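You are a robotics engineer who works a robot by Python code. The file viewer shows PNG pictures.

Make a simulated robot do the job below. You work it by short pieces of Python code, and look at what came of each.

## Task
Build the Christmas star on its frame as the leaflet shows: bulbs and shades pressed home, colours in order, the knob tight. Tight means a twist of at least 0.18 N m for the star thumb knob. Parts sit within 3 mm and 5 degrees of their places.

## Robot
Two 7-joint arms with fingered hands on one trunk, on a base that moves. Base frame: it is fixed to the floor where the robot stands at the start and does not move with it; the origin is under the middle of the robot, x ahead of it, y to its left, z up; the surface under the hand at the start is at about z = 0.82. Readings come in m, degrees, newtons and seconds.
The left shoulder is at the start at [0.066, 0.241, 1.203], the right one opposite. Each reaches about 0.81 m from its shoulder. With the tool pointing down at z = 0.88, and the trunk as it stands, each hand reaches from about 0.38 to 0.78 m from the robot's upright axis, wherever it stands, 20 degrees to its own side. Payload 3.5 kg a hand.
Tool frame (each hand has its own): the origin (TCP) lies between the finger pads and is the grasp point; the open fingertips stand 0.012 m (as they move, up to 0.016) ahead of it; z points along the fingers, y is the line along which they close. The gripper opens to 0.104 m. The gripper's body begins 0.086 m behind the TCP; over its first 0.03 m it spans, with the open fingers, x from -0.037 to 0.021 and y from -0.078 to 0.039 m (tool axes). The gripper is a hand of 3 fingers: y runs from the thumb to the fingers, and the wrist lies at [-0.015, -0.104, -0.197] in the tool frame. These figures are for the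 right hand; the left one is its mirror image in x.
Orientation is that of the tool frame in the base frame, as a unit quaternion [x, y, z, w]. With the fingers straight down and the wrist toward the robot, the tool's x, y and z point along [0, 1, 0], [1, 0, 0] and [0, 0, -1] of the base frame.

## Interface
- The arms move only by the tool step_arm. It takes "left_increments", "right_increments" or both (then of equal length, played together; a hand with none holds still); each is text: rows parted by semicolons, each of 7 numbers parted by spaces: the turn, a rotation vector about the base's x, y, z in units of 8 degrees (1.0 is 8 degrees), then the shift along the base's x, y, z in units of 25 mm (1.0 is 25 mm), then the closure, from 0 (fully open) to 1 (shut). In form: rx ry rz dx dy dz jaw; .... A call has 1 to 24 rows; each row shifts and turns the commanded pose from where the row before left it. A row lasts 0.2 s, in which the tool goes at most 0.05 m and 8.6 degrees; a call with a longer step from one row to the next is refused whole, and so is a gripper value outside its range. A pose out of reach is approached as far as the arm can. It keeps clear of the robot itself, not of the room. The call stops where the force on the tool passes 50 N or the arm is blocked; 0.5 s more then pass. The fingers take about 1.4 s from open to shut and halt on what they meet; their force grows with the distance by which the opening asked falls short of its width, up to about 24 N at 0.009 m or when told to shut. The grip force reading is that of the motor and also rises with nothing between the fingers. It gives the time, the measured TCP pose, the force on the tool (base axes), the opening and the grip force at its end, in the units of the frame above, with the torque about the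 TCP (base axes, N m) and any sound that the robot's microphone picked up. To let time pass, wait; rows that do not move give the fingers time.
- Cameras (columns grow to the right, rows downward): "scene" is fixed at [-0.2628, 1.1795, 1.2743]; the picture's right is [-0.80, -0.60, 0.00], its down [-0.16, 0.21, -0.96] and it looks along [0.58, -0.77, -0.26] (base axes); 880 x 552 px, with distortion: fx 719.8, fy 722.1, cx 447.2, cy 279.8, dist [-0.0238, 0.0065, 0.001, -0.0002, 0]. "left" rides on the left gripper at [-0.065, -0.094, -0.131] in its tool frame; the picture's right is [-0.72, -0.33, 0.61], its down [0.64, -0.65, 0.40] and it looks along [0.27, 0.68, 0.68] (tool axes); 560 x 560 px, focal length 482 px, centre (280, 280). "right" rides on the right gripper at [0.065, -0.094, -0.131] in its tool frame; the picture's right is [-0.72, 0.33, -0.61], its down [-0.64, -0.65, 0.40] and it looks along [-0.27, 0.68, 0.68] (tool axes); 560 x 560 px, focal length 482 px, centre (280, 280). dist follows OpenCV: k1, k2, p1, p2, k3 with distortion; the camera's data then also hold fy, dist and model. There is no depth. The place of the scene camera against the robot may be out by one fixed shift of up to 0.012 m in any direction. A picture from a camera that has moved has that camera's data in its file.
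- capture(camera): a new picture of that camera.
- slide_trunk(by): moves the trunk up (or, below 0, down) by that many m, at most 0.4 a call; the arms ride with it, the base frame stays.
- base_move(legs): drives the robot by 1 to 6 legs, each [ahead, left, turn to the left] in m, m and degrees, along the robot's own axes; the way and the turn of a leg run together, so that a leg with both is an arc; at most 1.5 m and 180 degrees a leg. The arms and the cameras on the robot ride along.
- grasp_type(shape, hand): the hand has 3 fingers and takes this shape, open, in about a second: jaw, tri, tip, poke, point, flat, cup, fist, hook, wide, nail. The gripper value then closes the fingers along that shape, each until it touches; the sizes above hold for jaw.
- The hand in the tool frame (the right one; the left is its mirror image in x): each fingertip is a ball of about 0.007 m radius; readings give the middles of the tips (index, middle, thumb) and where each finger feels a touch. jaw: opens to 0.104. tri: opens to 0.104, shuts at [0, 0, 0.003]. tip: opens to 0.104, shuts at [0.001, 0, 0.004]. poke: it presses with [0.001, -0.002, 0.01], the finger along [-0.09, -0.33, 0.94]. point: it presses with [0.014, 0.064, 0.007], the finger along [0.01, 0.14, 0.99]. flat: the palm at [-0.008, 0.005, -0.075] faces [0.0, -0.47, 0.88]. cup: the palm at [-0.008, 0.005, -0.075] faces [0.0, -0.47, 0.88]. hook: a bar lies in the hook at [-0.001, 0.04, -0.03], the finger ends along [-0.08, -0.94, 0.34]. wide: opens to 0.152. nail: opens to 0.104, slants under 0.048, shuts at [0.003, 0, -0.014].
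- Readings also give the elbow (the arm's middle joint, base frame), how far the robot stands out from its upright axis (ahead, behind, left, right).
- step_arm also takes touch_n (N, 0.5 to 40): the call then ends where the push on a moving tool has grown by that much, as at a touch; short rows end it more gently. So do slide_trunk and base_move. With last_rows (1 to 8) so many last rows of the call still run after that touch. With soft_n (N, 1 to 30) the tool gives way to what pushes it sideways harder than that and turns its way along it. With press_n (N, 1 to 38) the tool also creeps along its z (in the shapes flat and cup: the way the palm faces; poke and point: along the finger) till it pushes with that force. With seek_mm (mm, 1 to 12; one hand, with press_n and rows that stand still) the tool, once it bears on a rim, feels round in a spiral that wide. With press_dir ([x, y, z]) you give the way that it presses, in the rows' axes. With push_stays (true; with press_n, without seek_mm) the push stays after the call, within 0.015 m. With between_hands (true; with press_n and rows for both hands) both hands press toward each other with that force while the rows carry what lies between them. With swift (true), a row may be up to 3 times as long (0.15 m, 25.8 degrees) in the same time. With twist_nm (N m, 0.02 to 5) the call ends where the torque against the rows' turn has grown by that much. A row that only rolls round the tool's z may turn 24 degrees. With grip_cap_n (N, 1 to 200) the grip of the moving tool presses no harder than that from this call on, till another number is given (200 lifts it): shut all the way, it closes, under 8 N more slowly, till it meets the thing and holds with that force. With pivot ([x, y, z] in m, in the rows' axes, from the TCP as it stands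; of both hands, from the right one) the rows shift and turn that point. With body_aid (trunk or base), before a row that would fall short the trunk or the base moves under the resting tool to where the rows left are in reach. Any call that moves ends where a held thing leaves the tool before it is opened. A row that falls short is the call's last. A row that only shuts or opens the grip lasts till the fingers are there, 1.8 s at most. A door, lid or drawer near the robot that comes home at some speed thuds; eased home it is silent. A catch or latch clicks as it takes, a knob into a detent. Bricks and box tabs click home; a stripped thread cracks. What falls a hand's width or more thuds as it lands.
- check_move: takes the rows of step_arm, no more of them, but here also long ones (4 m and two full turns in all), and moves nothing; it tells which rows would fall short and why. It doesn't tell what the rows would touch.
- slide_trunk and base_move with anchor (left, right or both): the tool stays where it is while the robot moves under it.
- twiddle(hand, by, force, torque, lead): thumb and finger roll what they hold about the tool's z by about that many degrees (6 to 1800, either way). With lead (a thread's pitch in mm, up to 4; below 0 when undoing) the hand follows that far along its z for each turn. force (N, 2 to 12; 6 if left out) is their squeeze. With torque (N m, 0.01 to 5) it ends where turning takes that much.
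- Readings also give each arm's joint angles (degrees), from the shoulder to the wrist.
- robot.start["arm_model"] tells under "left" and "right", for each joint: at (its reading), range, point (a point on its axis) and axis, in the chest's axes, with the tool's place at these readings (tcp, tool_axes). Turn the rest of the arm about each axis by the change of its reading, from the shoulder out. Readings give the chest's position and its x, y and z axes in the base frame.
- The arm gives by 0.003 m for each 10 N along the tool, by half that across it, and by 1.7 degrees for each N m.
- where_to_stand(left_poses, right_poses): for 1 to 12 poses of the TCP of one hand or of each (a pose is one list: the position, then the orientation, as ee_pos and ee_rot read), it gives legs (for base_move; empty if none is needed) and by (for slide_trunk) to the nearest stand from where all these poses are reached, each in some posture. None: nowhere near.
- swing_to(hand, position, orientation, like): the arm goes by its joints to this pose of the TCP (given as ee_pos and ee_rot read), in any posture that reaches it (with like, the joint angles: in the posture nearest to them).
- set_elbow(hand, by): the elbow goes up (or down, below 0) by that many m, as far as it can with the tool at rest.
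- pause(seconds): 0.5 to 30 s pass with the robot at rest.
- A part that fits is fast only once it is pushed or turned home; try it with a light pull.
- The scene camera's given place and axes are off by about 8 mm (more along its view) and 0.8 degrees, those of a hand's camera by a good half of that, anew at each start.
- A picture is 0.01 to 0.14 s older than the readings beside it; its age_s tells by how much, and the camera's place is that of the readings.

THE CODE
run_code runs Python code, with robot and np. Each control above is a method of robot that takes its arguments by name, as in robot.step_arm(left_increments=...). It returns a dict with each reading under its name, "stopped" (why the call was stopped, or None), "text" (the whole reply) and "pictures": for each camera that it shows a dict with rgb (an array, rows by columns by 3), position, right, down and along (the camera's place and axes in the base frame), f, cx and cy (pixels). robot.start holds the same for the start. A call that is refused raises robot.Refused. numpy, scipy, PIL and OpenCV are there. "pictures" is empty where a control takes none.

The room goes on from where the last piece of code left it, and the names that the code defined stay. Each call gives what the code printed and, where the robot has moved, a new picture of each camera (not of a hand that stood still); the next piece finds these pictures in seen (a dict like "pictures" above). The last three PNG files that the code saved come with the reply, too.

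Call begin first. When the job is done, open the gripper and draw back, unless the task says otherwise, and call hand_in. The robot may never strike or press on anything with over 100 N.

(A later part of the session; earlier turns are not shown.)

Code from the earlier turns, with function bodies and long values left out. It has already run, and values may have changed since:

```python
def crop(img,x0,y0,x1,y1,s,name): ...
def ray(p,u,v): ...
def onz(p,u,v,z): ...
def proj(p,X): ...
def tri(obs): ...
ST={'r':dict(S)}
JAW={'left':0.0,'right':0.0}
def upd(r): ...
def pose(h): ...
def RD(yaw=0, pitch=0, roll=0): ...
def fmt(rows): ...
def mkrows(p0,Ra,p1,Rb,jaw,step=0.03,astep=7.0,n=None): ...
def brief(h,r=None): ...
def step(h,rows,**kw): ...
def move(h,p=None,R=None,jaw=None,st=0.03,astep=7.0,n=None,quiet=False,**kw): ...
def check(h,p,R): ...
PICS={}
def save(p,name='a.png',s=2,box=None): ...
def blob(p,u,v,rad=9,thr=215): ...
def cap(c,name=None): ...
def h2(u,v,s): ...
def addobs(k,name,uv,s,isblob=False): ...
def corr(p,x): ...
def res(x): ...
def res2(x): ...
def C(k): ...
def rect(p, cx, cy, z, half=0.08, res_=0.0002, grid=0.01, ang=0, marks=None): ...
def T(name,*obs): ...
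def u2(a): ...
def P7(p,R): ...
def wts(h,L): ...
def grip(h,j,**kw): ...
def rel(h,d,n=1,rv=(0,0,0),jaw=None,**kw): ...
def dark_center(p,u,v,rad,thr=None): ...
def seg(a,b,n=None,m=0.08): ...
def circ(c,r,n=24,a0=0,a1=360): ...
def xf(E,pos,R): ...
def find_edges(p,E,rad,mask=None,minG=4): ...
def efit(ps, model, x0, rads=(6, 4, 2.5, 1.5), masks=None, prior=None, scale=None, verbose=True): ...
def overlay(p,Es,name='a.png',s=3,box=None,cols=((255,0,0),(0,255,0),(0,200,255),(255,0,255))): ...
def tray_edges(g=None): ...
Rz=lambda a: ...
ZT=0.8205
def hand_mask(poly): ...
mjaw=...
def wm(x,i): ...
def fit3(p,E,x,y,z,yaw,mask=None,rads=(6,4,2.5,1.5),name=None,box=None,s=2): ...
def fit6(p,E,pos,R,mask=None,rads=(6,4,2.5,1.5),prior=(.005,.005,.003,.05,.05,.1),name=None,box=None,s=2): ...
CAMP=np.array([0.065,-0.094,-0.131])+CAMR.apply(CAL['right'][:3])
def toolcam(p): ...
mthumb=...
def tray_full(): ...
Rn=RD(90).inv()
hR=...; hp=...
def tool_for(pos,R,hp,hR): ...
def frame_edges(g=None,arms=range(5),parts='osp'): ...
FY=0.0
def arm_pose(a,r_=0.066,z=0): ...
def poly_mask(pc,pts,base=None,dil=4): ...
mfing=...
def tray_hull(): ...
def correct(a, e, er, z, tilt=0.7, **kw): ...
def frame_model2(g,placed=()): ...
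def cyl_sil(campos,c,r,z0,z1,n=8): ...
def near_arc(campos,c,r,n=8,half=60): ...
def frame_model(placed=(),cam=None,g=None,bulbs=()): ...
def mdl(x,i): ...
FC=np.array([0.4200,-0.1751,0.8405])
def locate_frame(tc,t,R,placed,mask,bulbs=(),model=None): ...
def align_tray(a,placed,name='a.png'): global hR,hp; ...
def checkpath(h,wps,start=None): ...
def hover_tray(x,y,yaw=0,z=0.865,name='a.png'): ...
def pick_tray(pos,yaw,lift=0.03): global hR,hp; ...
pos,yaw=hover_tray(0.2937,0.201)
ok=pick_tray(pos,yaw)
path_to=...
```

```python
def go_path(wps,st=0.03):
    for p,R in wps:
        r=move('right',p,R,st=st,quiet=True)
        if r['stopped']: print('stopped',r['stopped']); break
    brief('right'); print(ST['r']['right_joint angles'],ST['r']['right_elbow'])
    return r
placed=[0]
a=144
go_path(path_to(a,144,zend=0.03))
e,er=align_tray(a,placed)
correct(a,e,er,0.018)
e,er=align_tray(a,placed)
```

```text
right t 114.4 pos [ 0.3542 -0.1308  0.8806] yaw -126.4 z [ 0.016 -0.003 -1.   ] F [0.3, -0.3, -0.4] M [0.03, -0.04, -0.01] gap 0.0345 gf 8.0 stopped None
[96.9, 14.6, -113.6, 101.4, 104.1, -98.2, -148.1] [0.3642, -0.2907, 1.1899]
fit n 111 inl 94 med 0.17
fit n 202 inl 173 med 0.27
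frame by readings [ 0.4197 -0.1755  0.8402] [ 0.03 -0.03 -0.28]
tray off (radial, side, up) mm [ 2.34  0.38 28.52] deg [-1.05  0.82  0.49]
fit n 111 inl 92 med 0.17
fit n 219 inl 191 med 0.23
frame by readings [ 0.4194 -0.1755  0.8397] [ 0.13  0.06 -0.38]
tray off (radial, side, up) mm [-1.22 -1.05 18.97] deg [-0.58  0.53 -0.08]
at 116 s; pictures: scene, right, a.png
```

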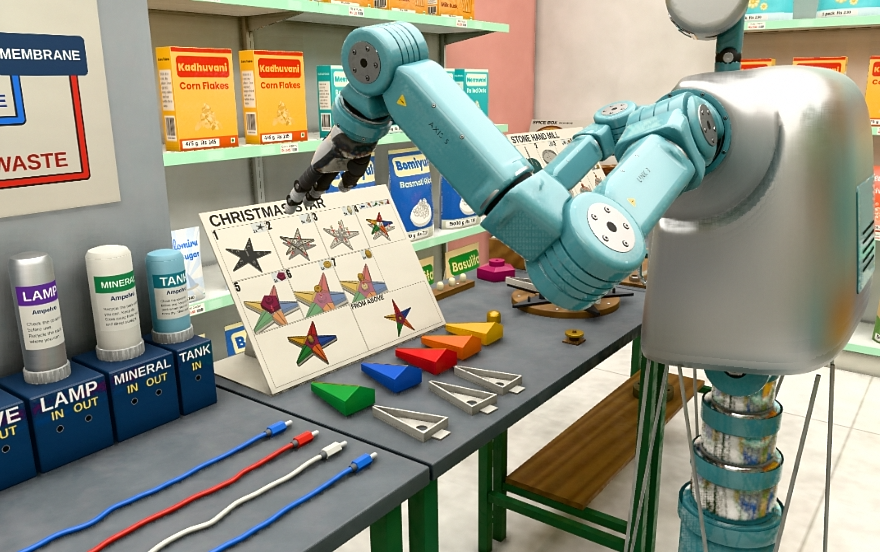

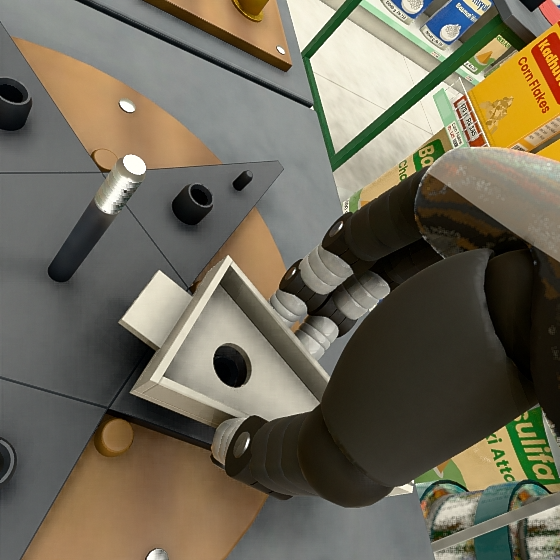

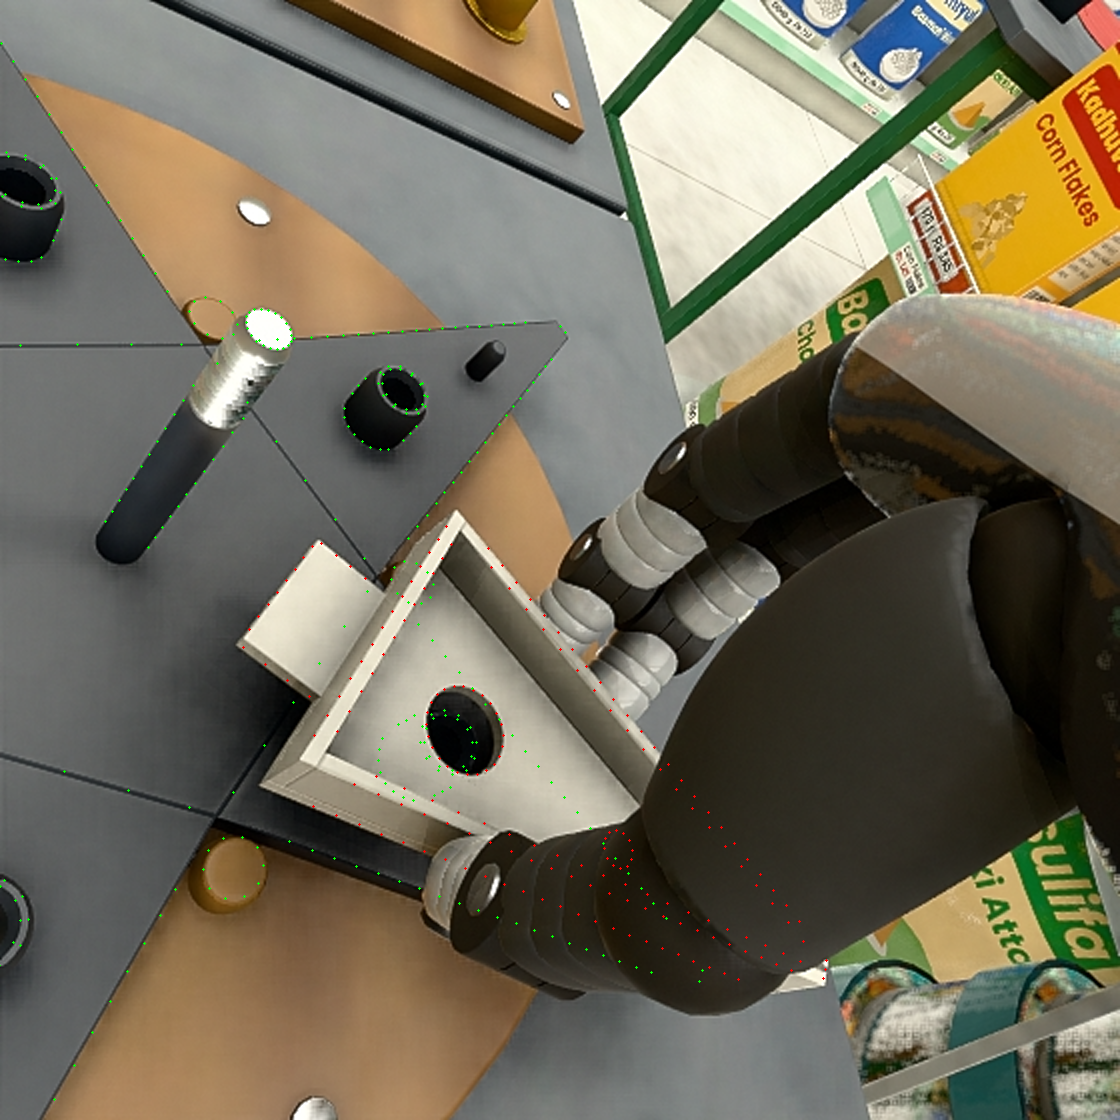

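```python
def servo_tray(a,e,er,z=0.016,tol=0.0006,maxit=5):
    for i in range(maxit):
        if np.hypot(e[0],e[1])<tol and abs(er[2])<0.5 and abs(e[2]-z)<0.004: break
        correct(a,e*[0.7,0.7,1],er*0.8,z,tilt=0.6)
        e,er=align_tray(a,placed)
    return e,er
def seat_tray(a,e):
    r=rel('right',[0,0,-e[2]-0.003],n=13,touch_n=3); brief('right')
    e,er=align_tray(a,placed); print(ST['r']['right_mean force']); return e,er
e,er=servo_tray(a,e,er)
e,er=seat_tray(a,e)
```

```text
fit n 111 inl 94 med 0.2
fit n 213 inl 184 med 0.26
frame by readings [ 0.4198 -0.1751  0.8402] [ 0.14  0.05 -0.39]
tray off (radial, side, up) mm [-0.18 -0.67 15.95] deg [-0.3  -0.04 -0.04]
fit n 111 inl 94 med 0.2
fit n 214 inl 182 med 0.24
frame by readings [ 0.4193 -0.1752  0.8408] [ 0.14  0.03 -0.38]
tray off (radial, side, up) mm [ 0.05  0.29 16.01] deg [-0.3  -0.05 -0.05]
right t 121.8 pos [ 0.3567 -0.1316  0.8527] yaw -126.8 z [-0.006 -0.004 -1.   ] F [0.2, -0.5, 1.3] M [-0.01, 0.04, 0.01] gap 0.0347 gf 8.1 stopped stopped in row 13 (right hand): the force on the tool changed by as much as was asked; the commanded pose now lies on the row's line, as far along as the tool got
fit n 101 inl 89 med 0.19
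fit n 216 inl 175 med 0.26
frame by readings [ 0.4198 -0.1753  0.8404] [ 0.1   0.01 -0.18]
tray off (radial, side, up) mm [-0.08 -0.28 -0.02] deg [ 0.35 -0.21  0.15]
[-0.11, -0.08, 0.99]
at 122 s; pictures: scene, right, a.png
```

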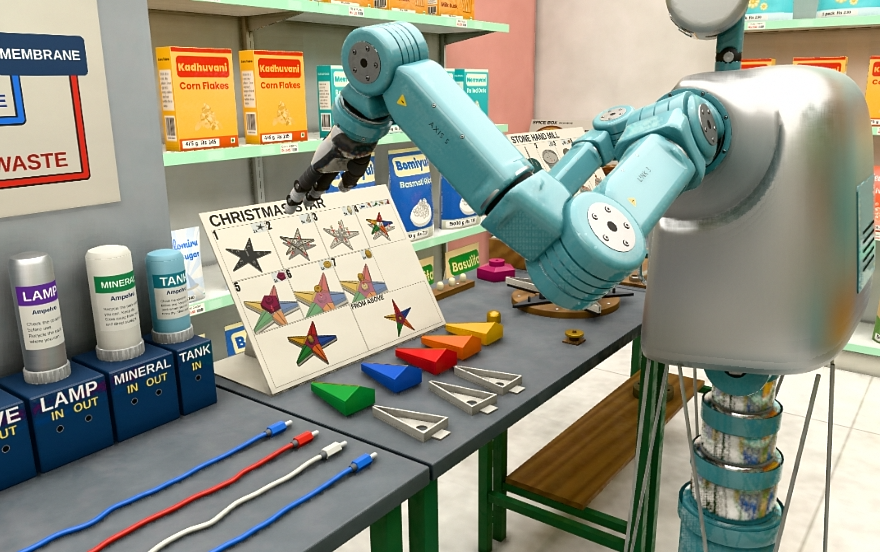

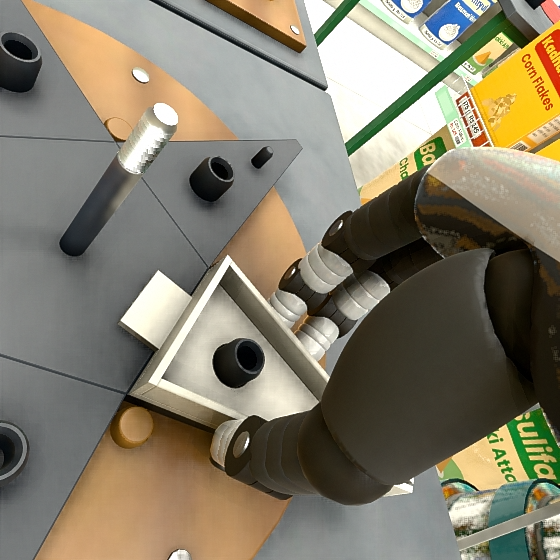

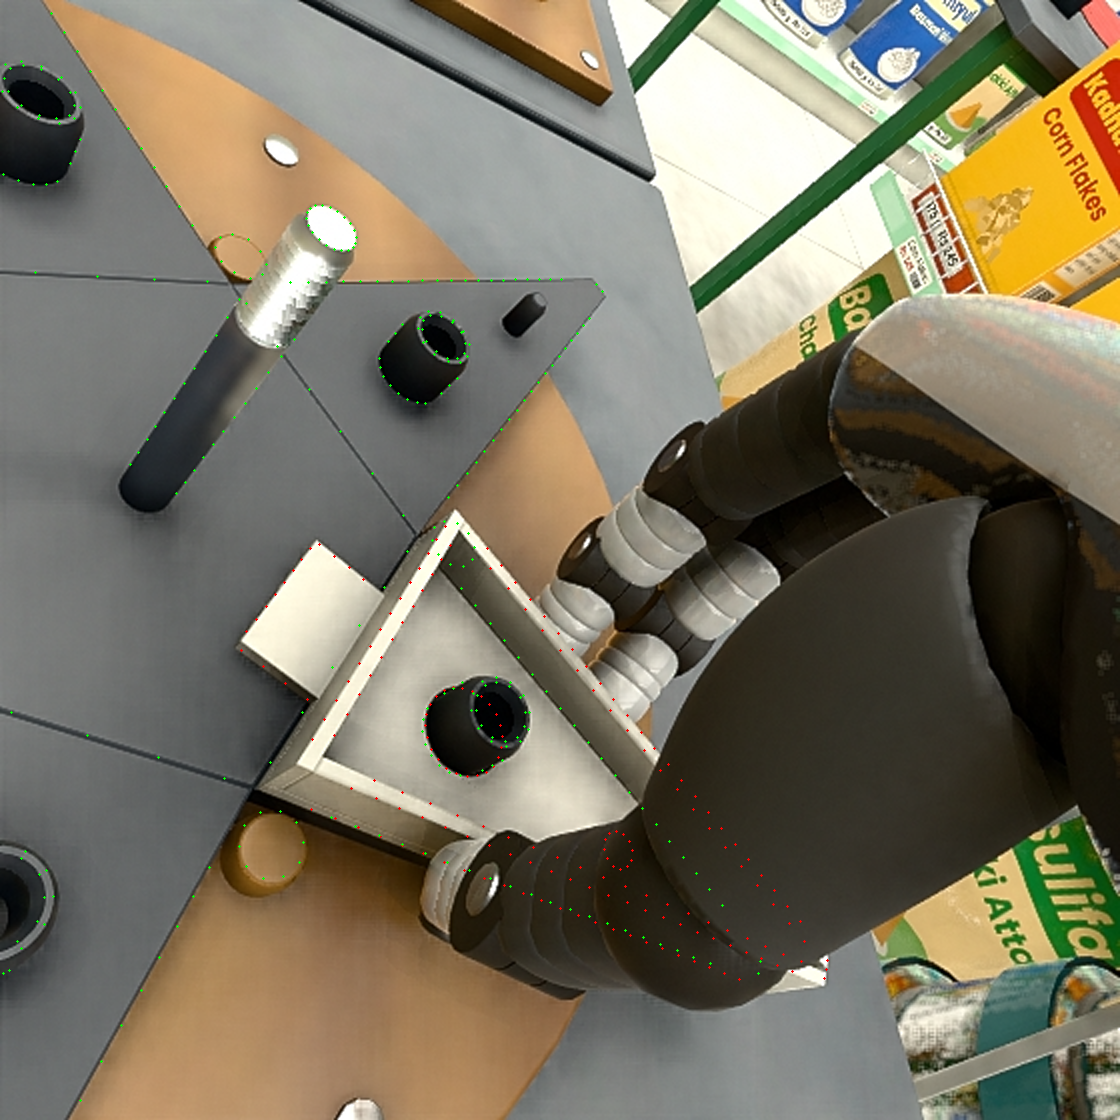

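```python
def release_up(j=0.48,z=0.945):
    grip('right',j); rel('right',[0,0,0.025],n=4); t,R=pose('right'); rel('right',[0,0,z-t[2]],n=3)
release_up(); placed.append(144)
t,R=pose('right')
go_path([((t+[0.42,-0.05,0.945])/2,Rz(-72)*R),([0.42,-0.05,0.95],RD(90))])
for z in (0.1,0.2,0.3,0.4): print(z,onz(C('f1'),21,495,z),onz(C('f1'),2,545,z),onz(C('f6'),24,290,z))
p=cap('scene'); 
print('leg tops',onz(p,415,490,0.78),onz(p,655,365,0.78))
save(p,'a.png',2,(380,330,880,552))
```

```text
right t 131.0 pos [ 0.4206 -0.0483  0.9521] yaw 90.2 z [ 0.008  0.004 -1.   ] F [-0.8, -0.8, 0.3] M [0.01, 0.01, 0.02] gap 0.0534 gf 0.0 stopped None
[112.6, 33.2, -120.4, 108.9, 117.5, -31.6, -34.4] [0.3241, -0.3856, 1.2614]
0.1 [ 0.1027 -0.2177  0.1   ] [ 0.0217 -0.2469  0.1   ] [-0.0134 -0.2301  0.1   ]
0.2 [ 0.1199 -0.2037  0.2   ] [ 0.0465 -0.2302  0.2   ] [ 0.0209 -0.2213  0.2   ]
0.3 [ 0.1371 -0.1897  0.3   ] [ 0.0712 -0.2135  0.3   ] [ 0.0551 -0.2126  0.3   ]
0.4 [ 0.1543 -0.1757  0.4   ] [ 0.096  -0.1968  0.4   ] [ 0.0894 -0.2038  0.4   ]
leg tops [0.2556 0.5586 0.78  ] [ 0.1712 -0.0288  0.78  ]
at 131 s; pictures: scene, right, a.png
```

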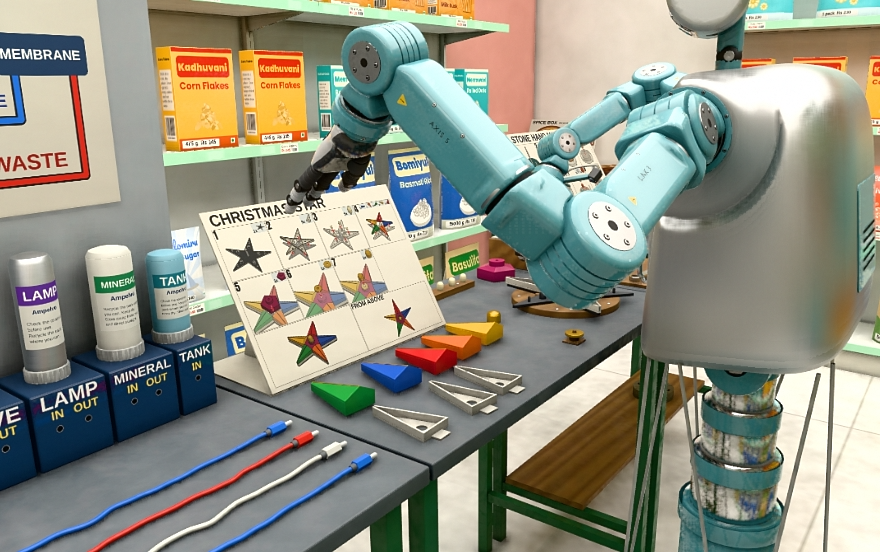

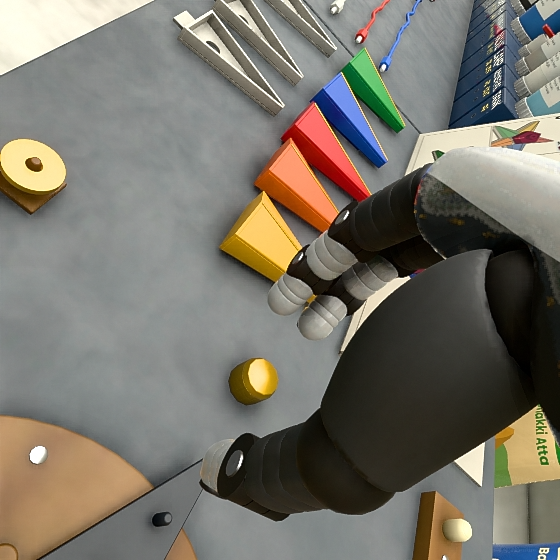

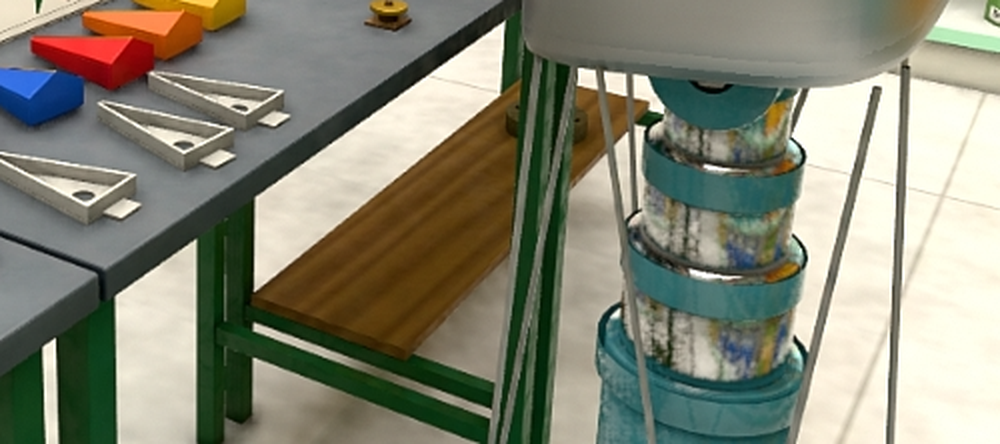

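```python
r=upd(robot.base_move(legs=[[0,0.22,0]])); print(r['stopped'],r['robot x, y, heading']); brief('right'); brief('left')
print(checkpath('right',[([0.304,0.465,0.90],RD(90)),([0.304,0.465,0.834],RD(90))]))
```

```text
None [-0.0029, 0.2191, 0.3]
right t 132.5 pos [0.4211 0.1736 0.9534] yaw 90.6 z [ 0.008  0.002 -1.   ] F [0.0, 1.1, 0.7] M [-0.05, -0.01, 0.03] gap 0.0534 gf 0.0 stopped None
left t 132.5 pos [0.3368 0.7831 1.0993] yaw -9.7 z [-0.001 -0.008 -1.   ] F [0.2, -0.2, -0.3] M [-0.06, -0.01, -0.02] gap 0.0 gf 0.1 stopped None
[12, 24] every row is in reach
at 132 s; pictures: scene, right, left
```

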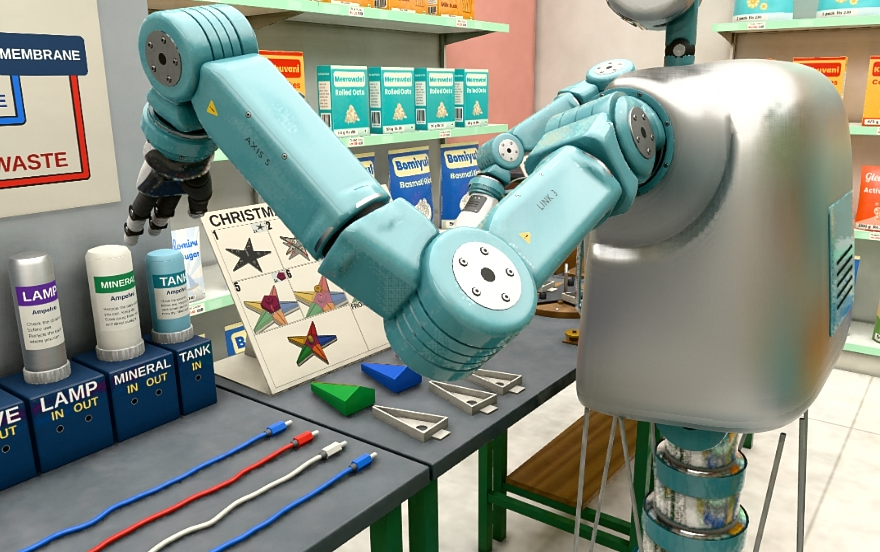

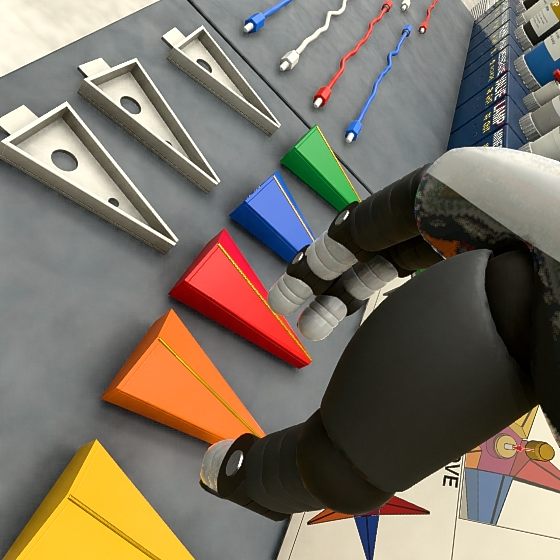

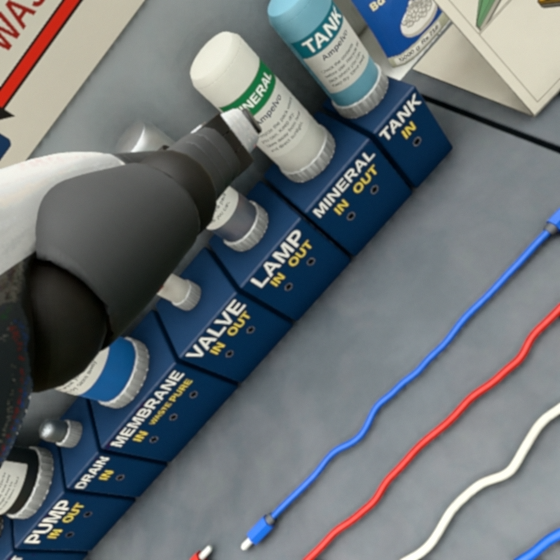

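```python
PICS['sh0']=cap('right')
move('right',[0.32,0.27,0.93],RD(90),quiet=True)
pos,yaw=hover_tray(0.2935,0.289)
```

```text
right t 135.5 pos [0.3027 0.2907 0.8637] yaw 90.2 z [ 0.  0. -1.] F [0.1, 0.0, -0.9] M [0.02, 0.0, 0.02] gap 0.0634 gf 0.0 stopped None
fit n 121 inl 114 med 0.03
tray [0.292  0.29   0.8203] [-0.0082 -0.0741 -0.11  ]
at 136 s; pictures: scene, right, a.png
```

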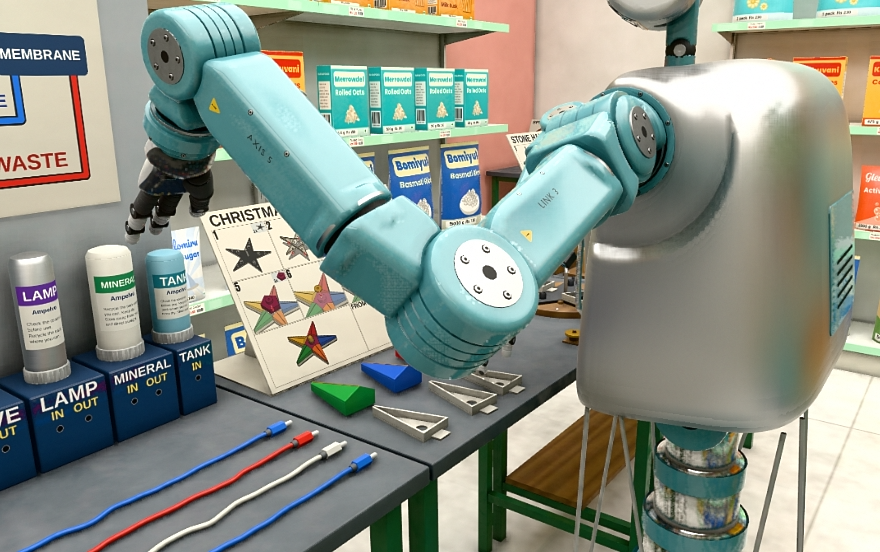

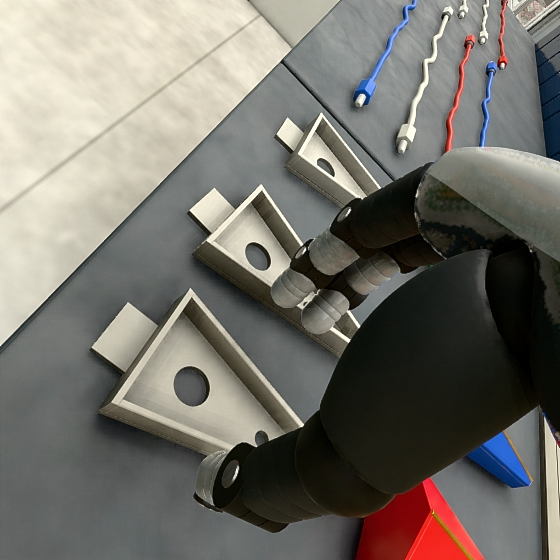

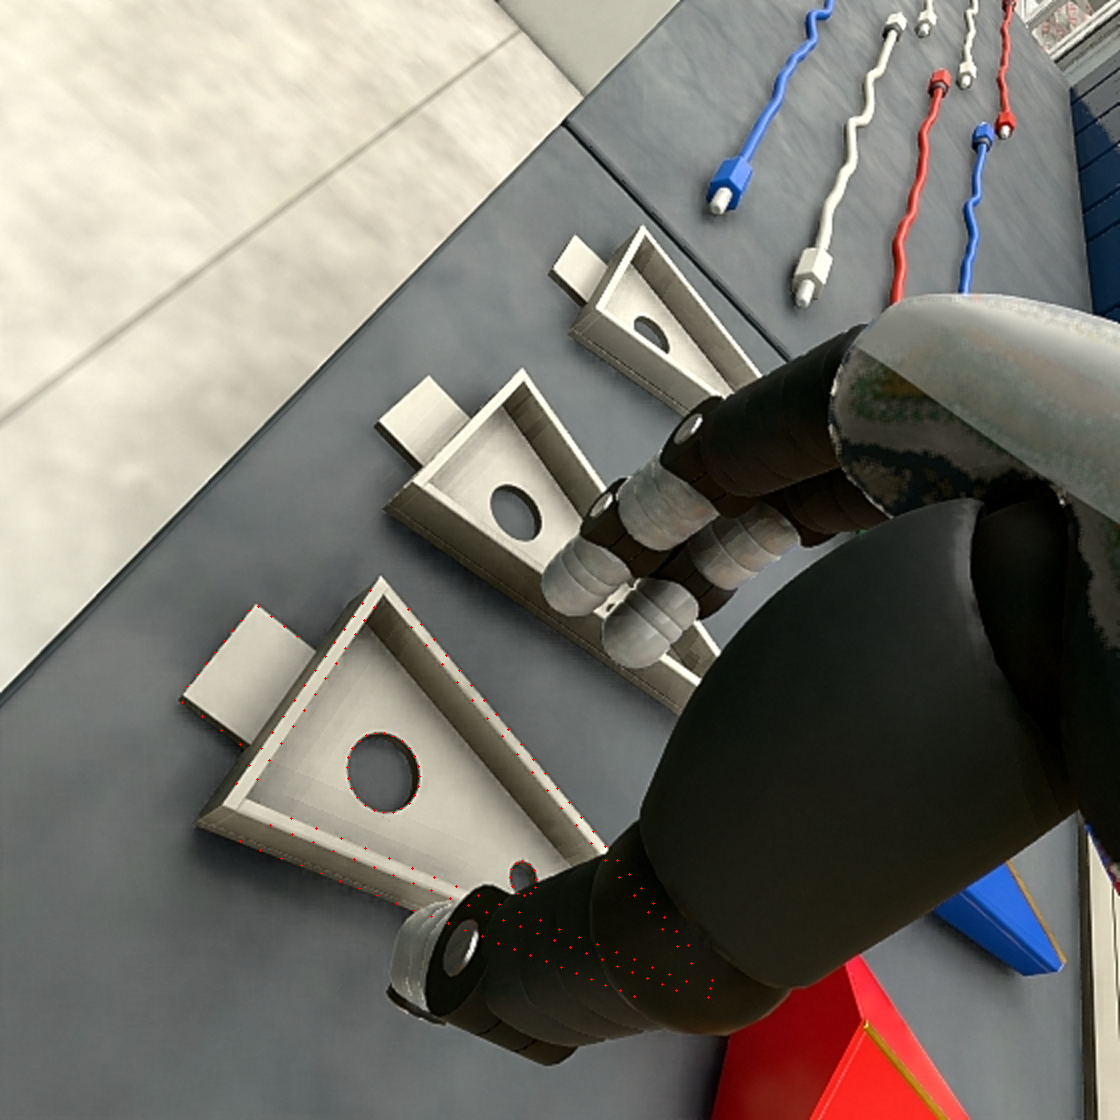

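```python
p=C(cap('right'))
b=onz(p,*dark_center(p,258,256,16),0.8227); print(b,onz(p,193,255,0.8205),onz(p,338,357,0.8205))
p2,y2=fit3(p,tray_full(),b[0],b[1],ZT,-5,mjaw,rads=(10,6,4,2.5,1.5),name='c.png'); print(p2,y2)
if onz(p,193,255,0.8205)[1]>0.335:
    ok=pick_tray(pos,yaw)
    move('right',[0.33,0.25,0.945],RD(90))
    move('right',[0.42,-0.02,0.945],RD(90))
    for a,turn in((72,72),(-144,-144),(-72,-72)):
        print(a,turn,checkpath('right',path_to(a,turn)))
```

```text
[0.2904 0.3704 0.8227] [0.2638 0.3443 0.8205] [0.358  0.3562 0.8205]
fit n 100 inl 87 med 0.23
[0.2902 0.3705 0.8205] -5.777863789430916
right t 138.6 pos [0.3072 0.2897 0.8303] yaw 89.7 z [-0.002  0.002 -1.   ] F [-0.2, 0.1, -0.3] M [0.0, 0.0, -0.02] gap 0.0634 gf 0.0 stopped None
right t 142.0 pos [0.3041 0.2914 0.8621] yaw 89.7 z [-0.002  0.002 -1.   ] F [-1.1, -1.1, 1.2] M [-0.02, 0.02, 0.01] gap 0.0318 gf 7.7 stopped None
[[0.007, 0.018, 0.0042], [-0.0102, 0.0153, 0.0036], [0.0009, -0.0228, 0.0027]]
fit n 112 inl 99 med 0.24
in hand [ 0.0128 -0.0029  0.0128] [ 0.3374 -1.1322  1.9589]
right t 143.3 pos [0.3319 0.2496 0.9494] yaw 90.2 z [ 0.006  0.    -1.   ] F [0.0, -0.4, -0.2] M [-0.01, -0.02, -0.01] gap 0.0318 gf 7.6 stopped None
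right t 145.8 pos [ 0.4195 -0.0205  0.9429] yaw 90.2 z [ 0.    -0.004 -1.   ] F [0.1, 1.3, 0.0] M [-0.02, -0.03, -0.02] gap 0.0318 gf 7.5 stopped None
72 72 [8, 16, 24] every row is in reach
-144 -144 [8, 16, 24] every row is in reach
-72 -72 [8, 16, 24] every row is in reach
at 146 s; pictures: scene, right, c.png, b.png
```

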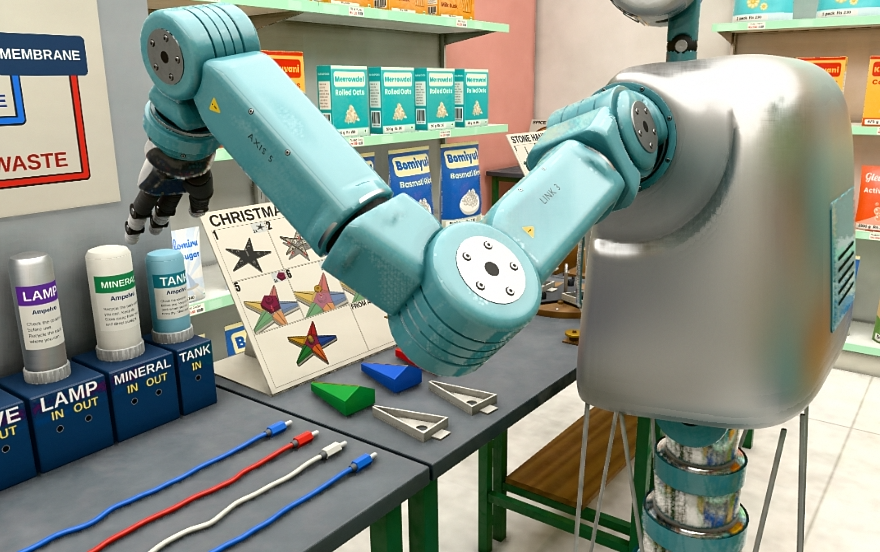

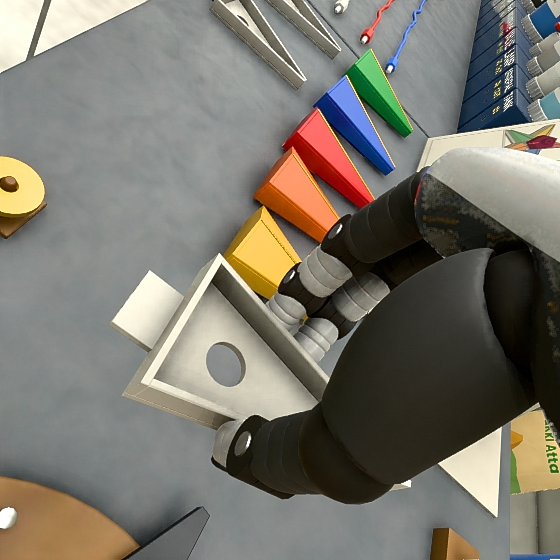

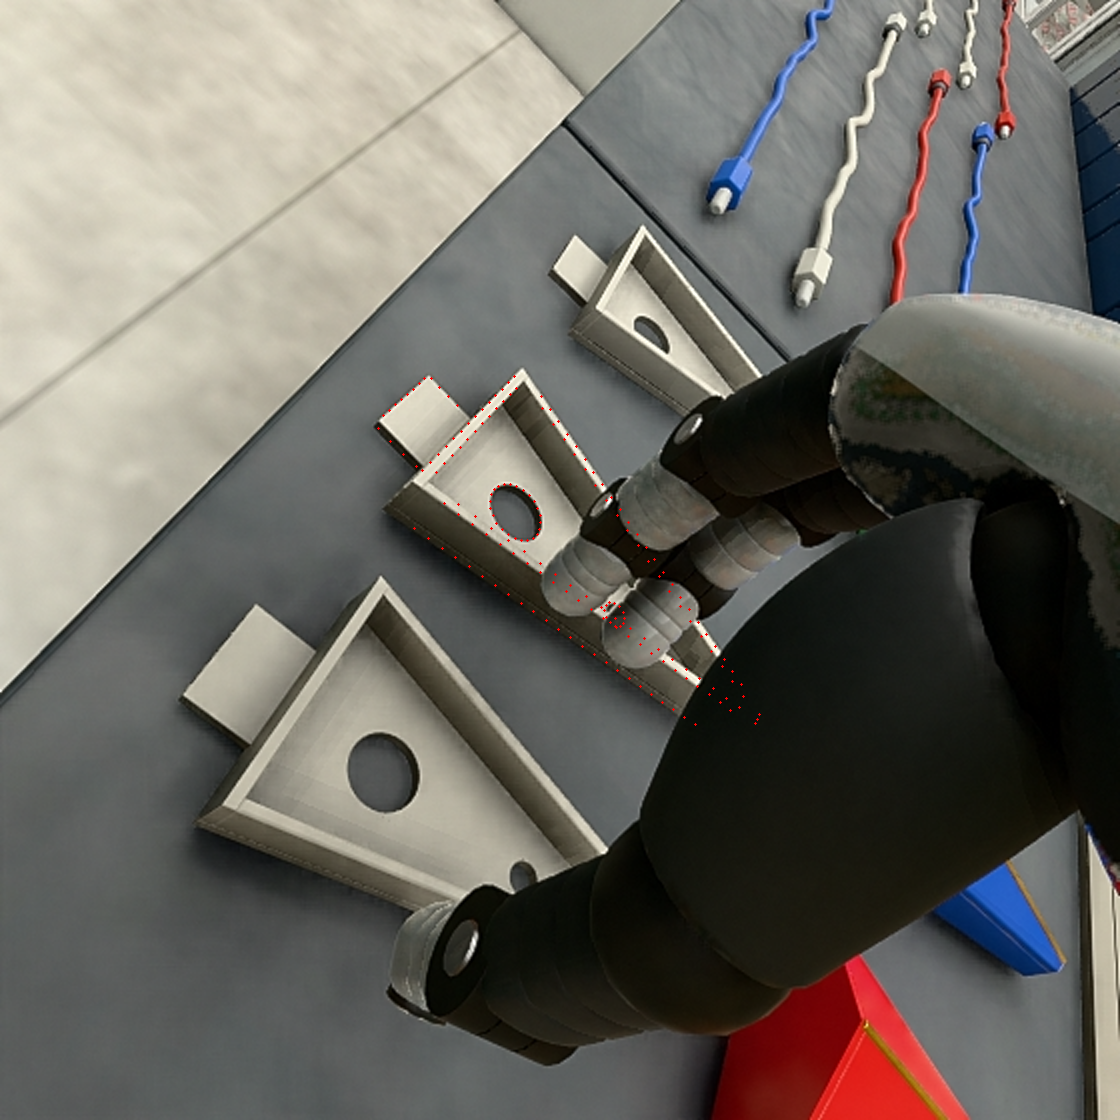

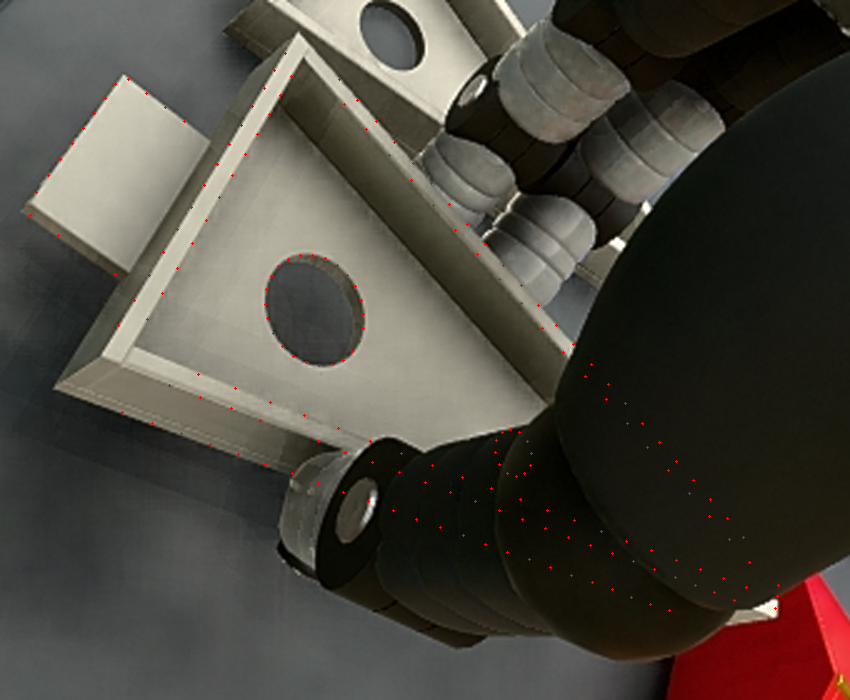

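```python
a=72
go_path(path_to(a,72,zend=0.032))
e,er=align_tray(a,placed)
e,er=servo_tray(a,e,er,z=0.017)
```

```text
right t 150.2 pos [ 0.4411 -0.0991  0.8847] yaw 159.9 z [ 0.008 -0.021 -1.   ] F [0.3, 0.6, -0.4] M [0.01, -0.02, -0.01] gap 0.0318 gf 8.2 stopped None
[94.5, 44.7, -110.0, 73.0, 120.5, -94.5, -135.5] [0.3, -0.2123, 1.1824]
fit n 111 inl 96 med 0.19
fit n 243 inl 191 med 0.31
frame by readings [ 0.4203 -0.1751  0.8402] [ 0.19 -0.18 -0.4 ]
tray off (radial, side, up) mm [-0.35  1.09 32.35] deg [-0.93  0.36  0.11]
fit n 111 inl 99 med 0.16
fit n 248 inl 182 med 0.3
frame by readings [ 0.4203 -0.1757  0.8386] [ 0.39 -0.25 -0.39]
tray off (radial, side, up) mm [-0.   -1.7  17.44] deg [-1.    1.57  2.32]
fit n 113 inl 94 med 0.15
fit n 239 inl 178 med 0.43
frame by readings [ 0.4202 -0.1756  0.8386] [ 0.43 -0.25 -0.42]
tray off (radial, side, up) mm [-0.12  0.13 17.23] deg [ 0.08  0.33 -2.5 ]
fit n 111 inl 96 med 0.14
fit n 247 inl 182 med 0.43
frame by readings [ 0.4199 -0.1753  0.8393] [ 0.31 -0.16 -0.4 ]
tray off (radial, side, up) mm [ 0.86  0.43 15.97] deg [ 0.16 -0.43  0.11]
fit n 111 inl 97 med 0.14
fit n 247 inl 178 med 0.3
frame by readings [ 0.4193 -0.1756  0.8395] [ 0.23 -0.12 -0.38]
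tray off (radial, side, up) mm [ 0.31 -0.43 17.01] deg [ 0.16 -0.55  0.06]
at 156 s; pictures: scene, right, a.png
```

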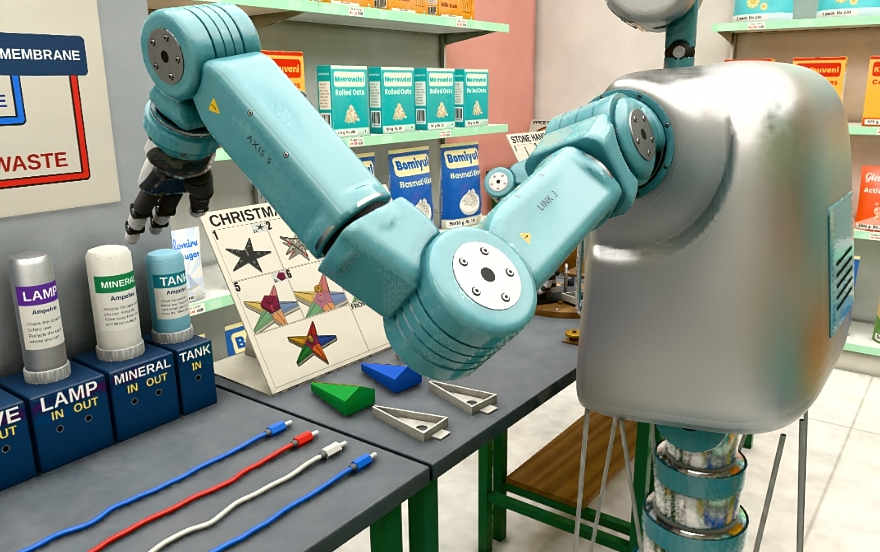

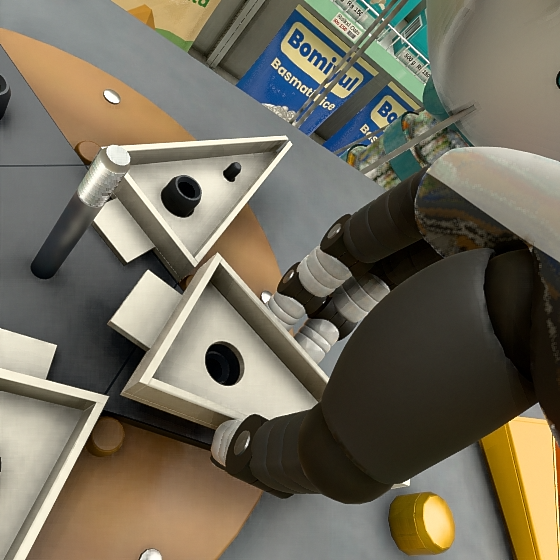

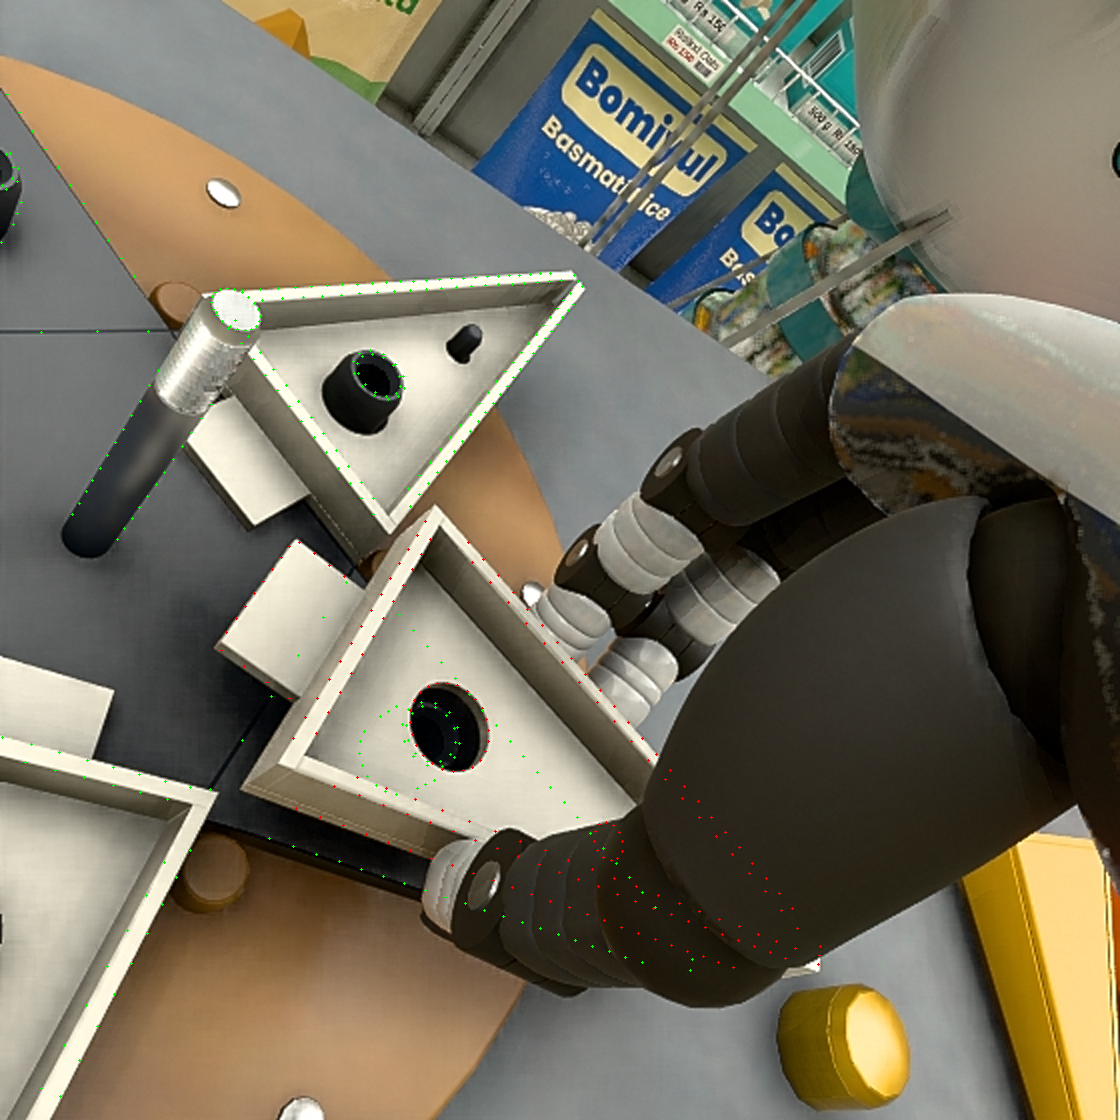

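```python
e,er=seat_tray(a,e)
```

```text
right t 159.0 pos [ 0.4432 -0.0984  0.8527] yaw 159.6 z [-0.01  0.   -1.  ] F [-0.4, -0.9, 1.2] M [-0.01, 0.0, 0.01] gap 0.0315 gf 7.7 stopped stopped in row 13 (right hand): the force on the tool changed by as much as was asked; the commanded pose now lies on the row's line, as far along as the tool got
fit n 106 inl 94 med 0.19
fit n 252 inl 183 med 0.37
frame by readings [ 0.4205 -0.175   0.8405] [ 0.15 -0.11 -0.4 ]
tray off (radial, side, up) mm [ 0.59 -0.2  -0.13] deg [0.13 0.05 1.25]
[-0.42, -0.66, 1.4]
at 159 s; pictures: scene, right, a.png
```

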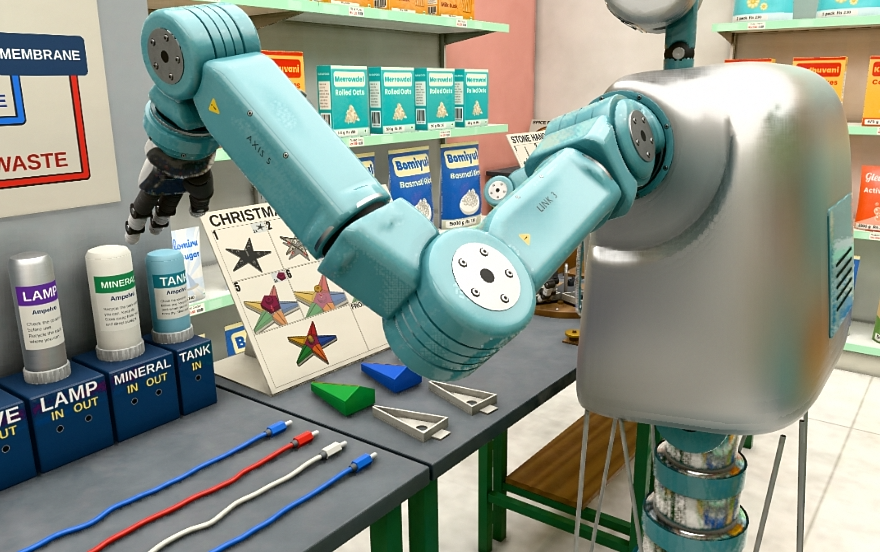

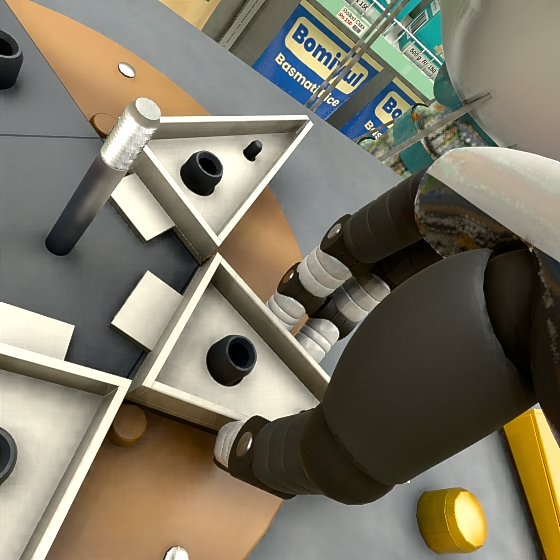

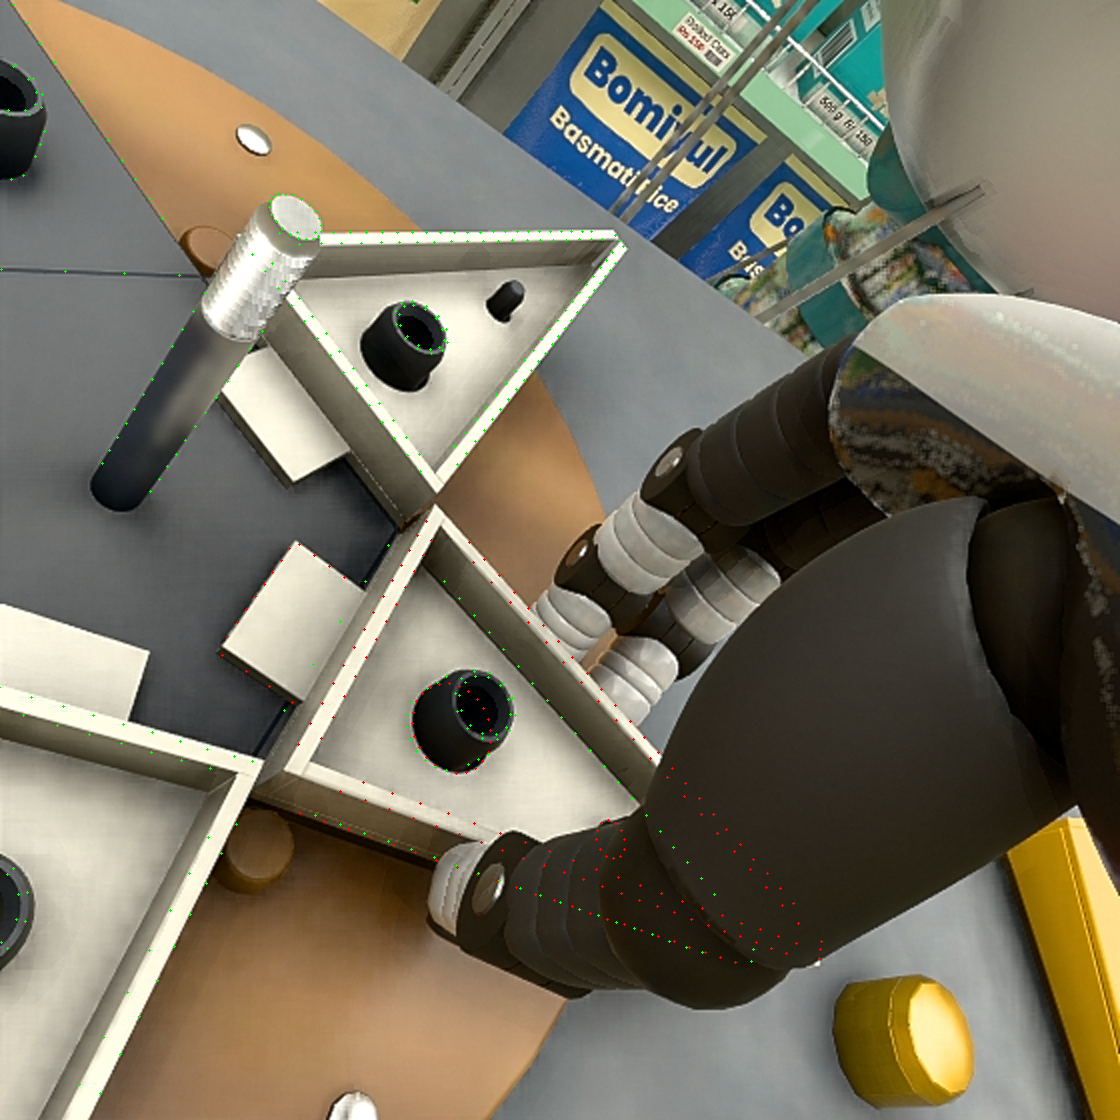

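```python
release_up(0.5); placed.append(72)
go_path([([0.42,-0.02,0.95],RD(90)),([0.32,0.33,0.94],RD(86))])
pos,yaw=hover_tray(0.2902,0.3705,-5.8)
```

```text
right t 168.6 pos [0.3233 0.3287 0.9409] yaw 86.2 z [ 0.002 -0.    -1.   ] F [-0.5, 0.2, 0.6] M [0.02, -0.03, -0.01] gap 0.0516 gf 0.1 stopped None
[106.9, 7.8, -110.1, 114.0, 71.7, -35.0, 30.9] [0.3664, -0.0331, 1.2389]
right t 170.2 pos [0.3003 0.3698 0.8647] yaw 84.5 z [ 0.004  0.002 -1.   ] F [0.2, 0.8, 0.5] M [0.01, -0.04, 0.0] gap 0.0619 gf 0.1 stopped None
fit n 122 inl 111 med 0.07
tray [0.2895 0.3698 0.8203] [-0.0069 -0.0544 -5.6828]
at 171 s; pictures: scene, right, a.png
```

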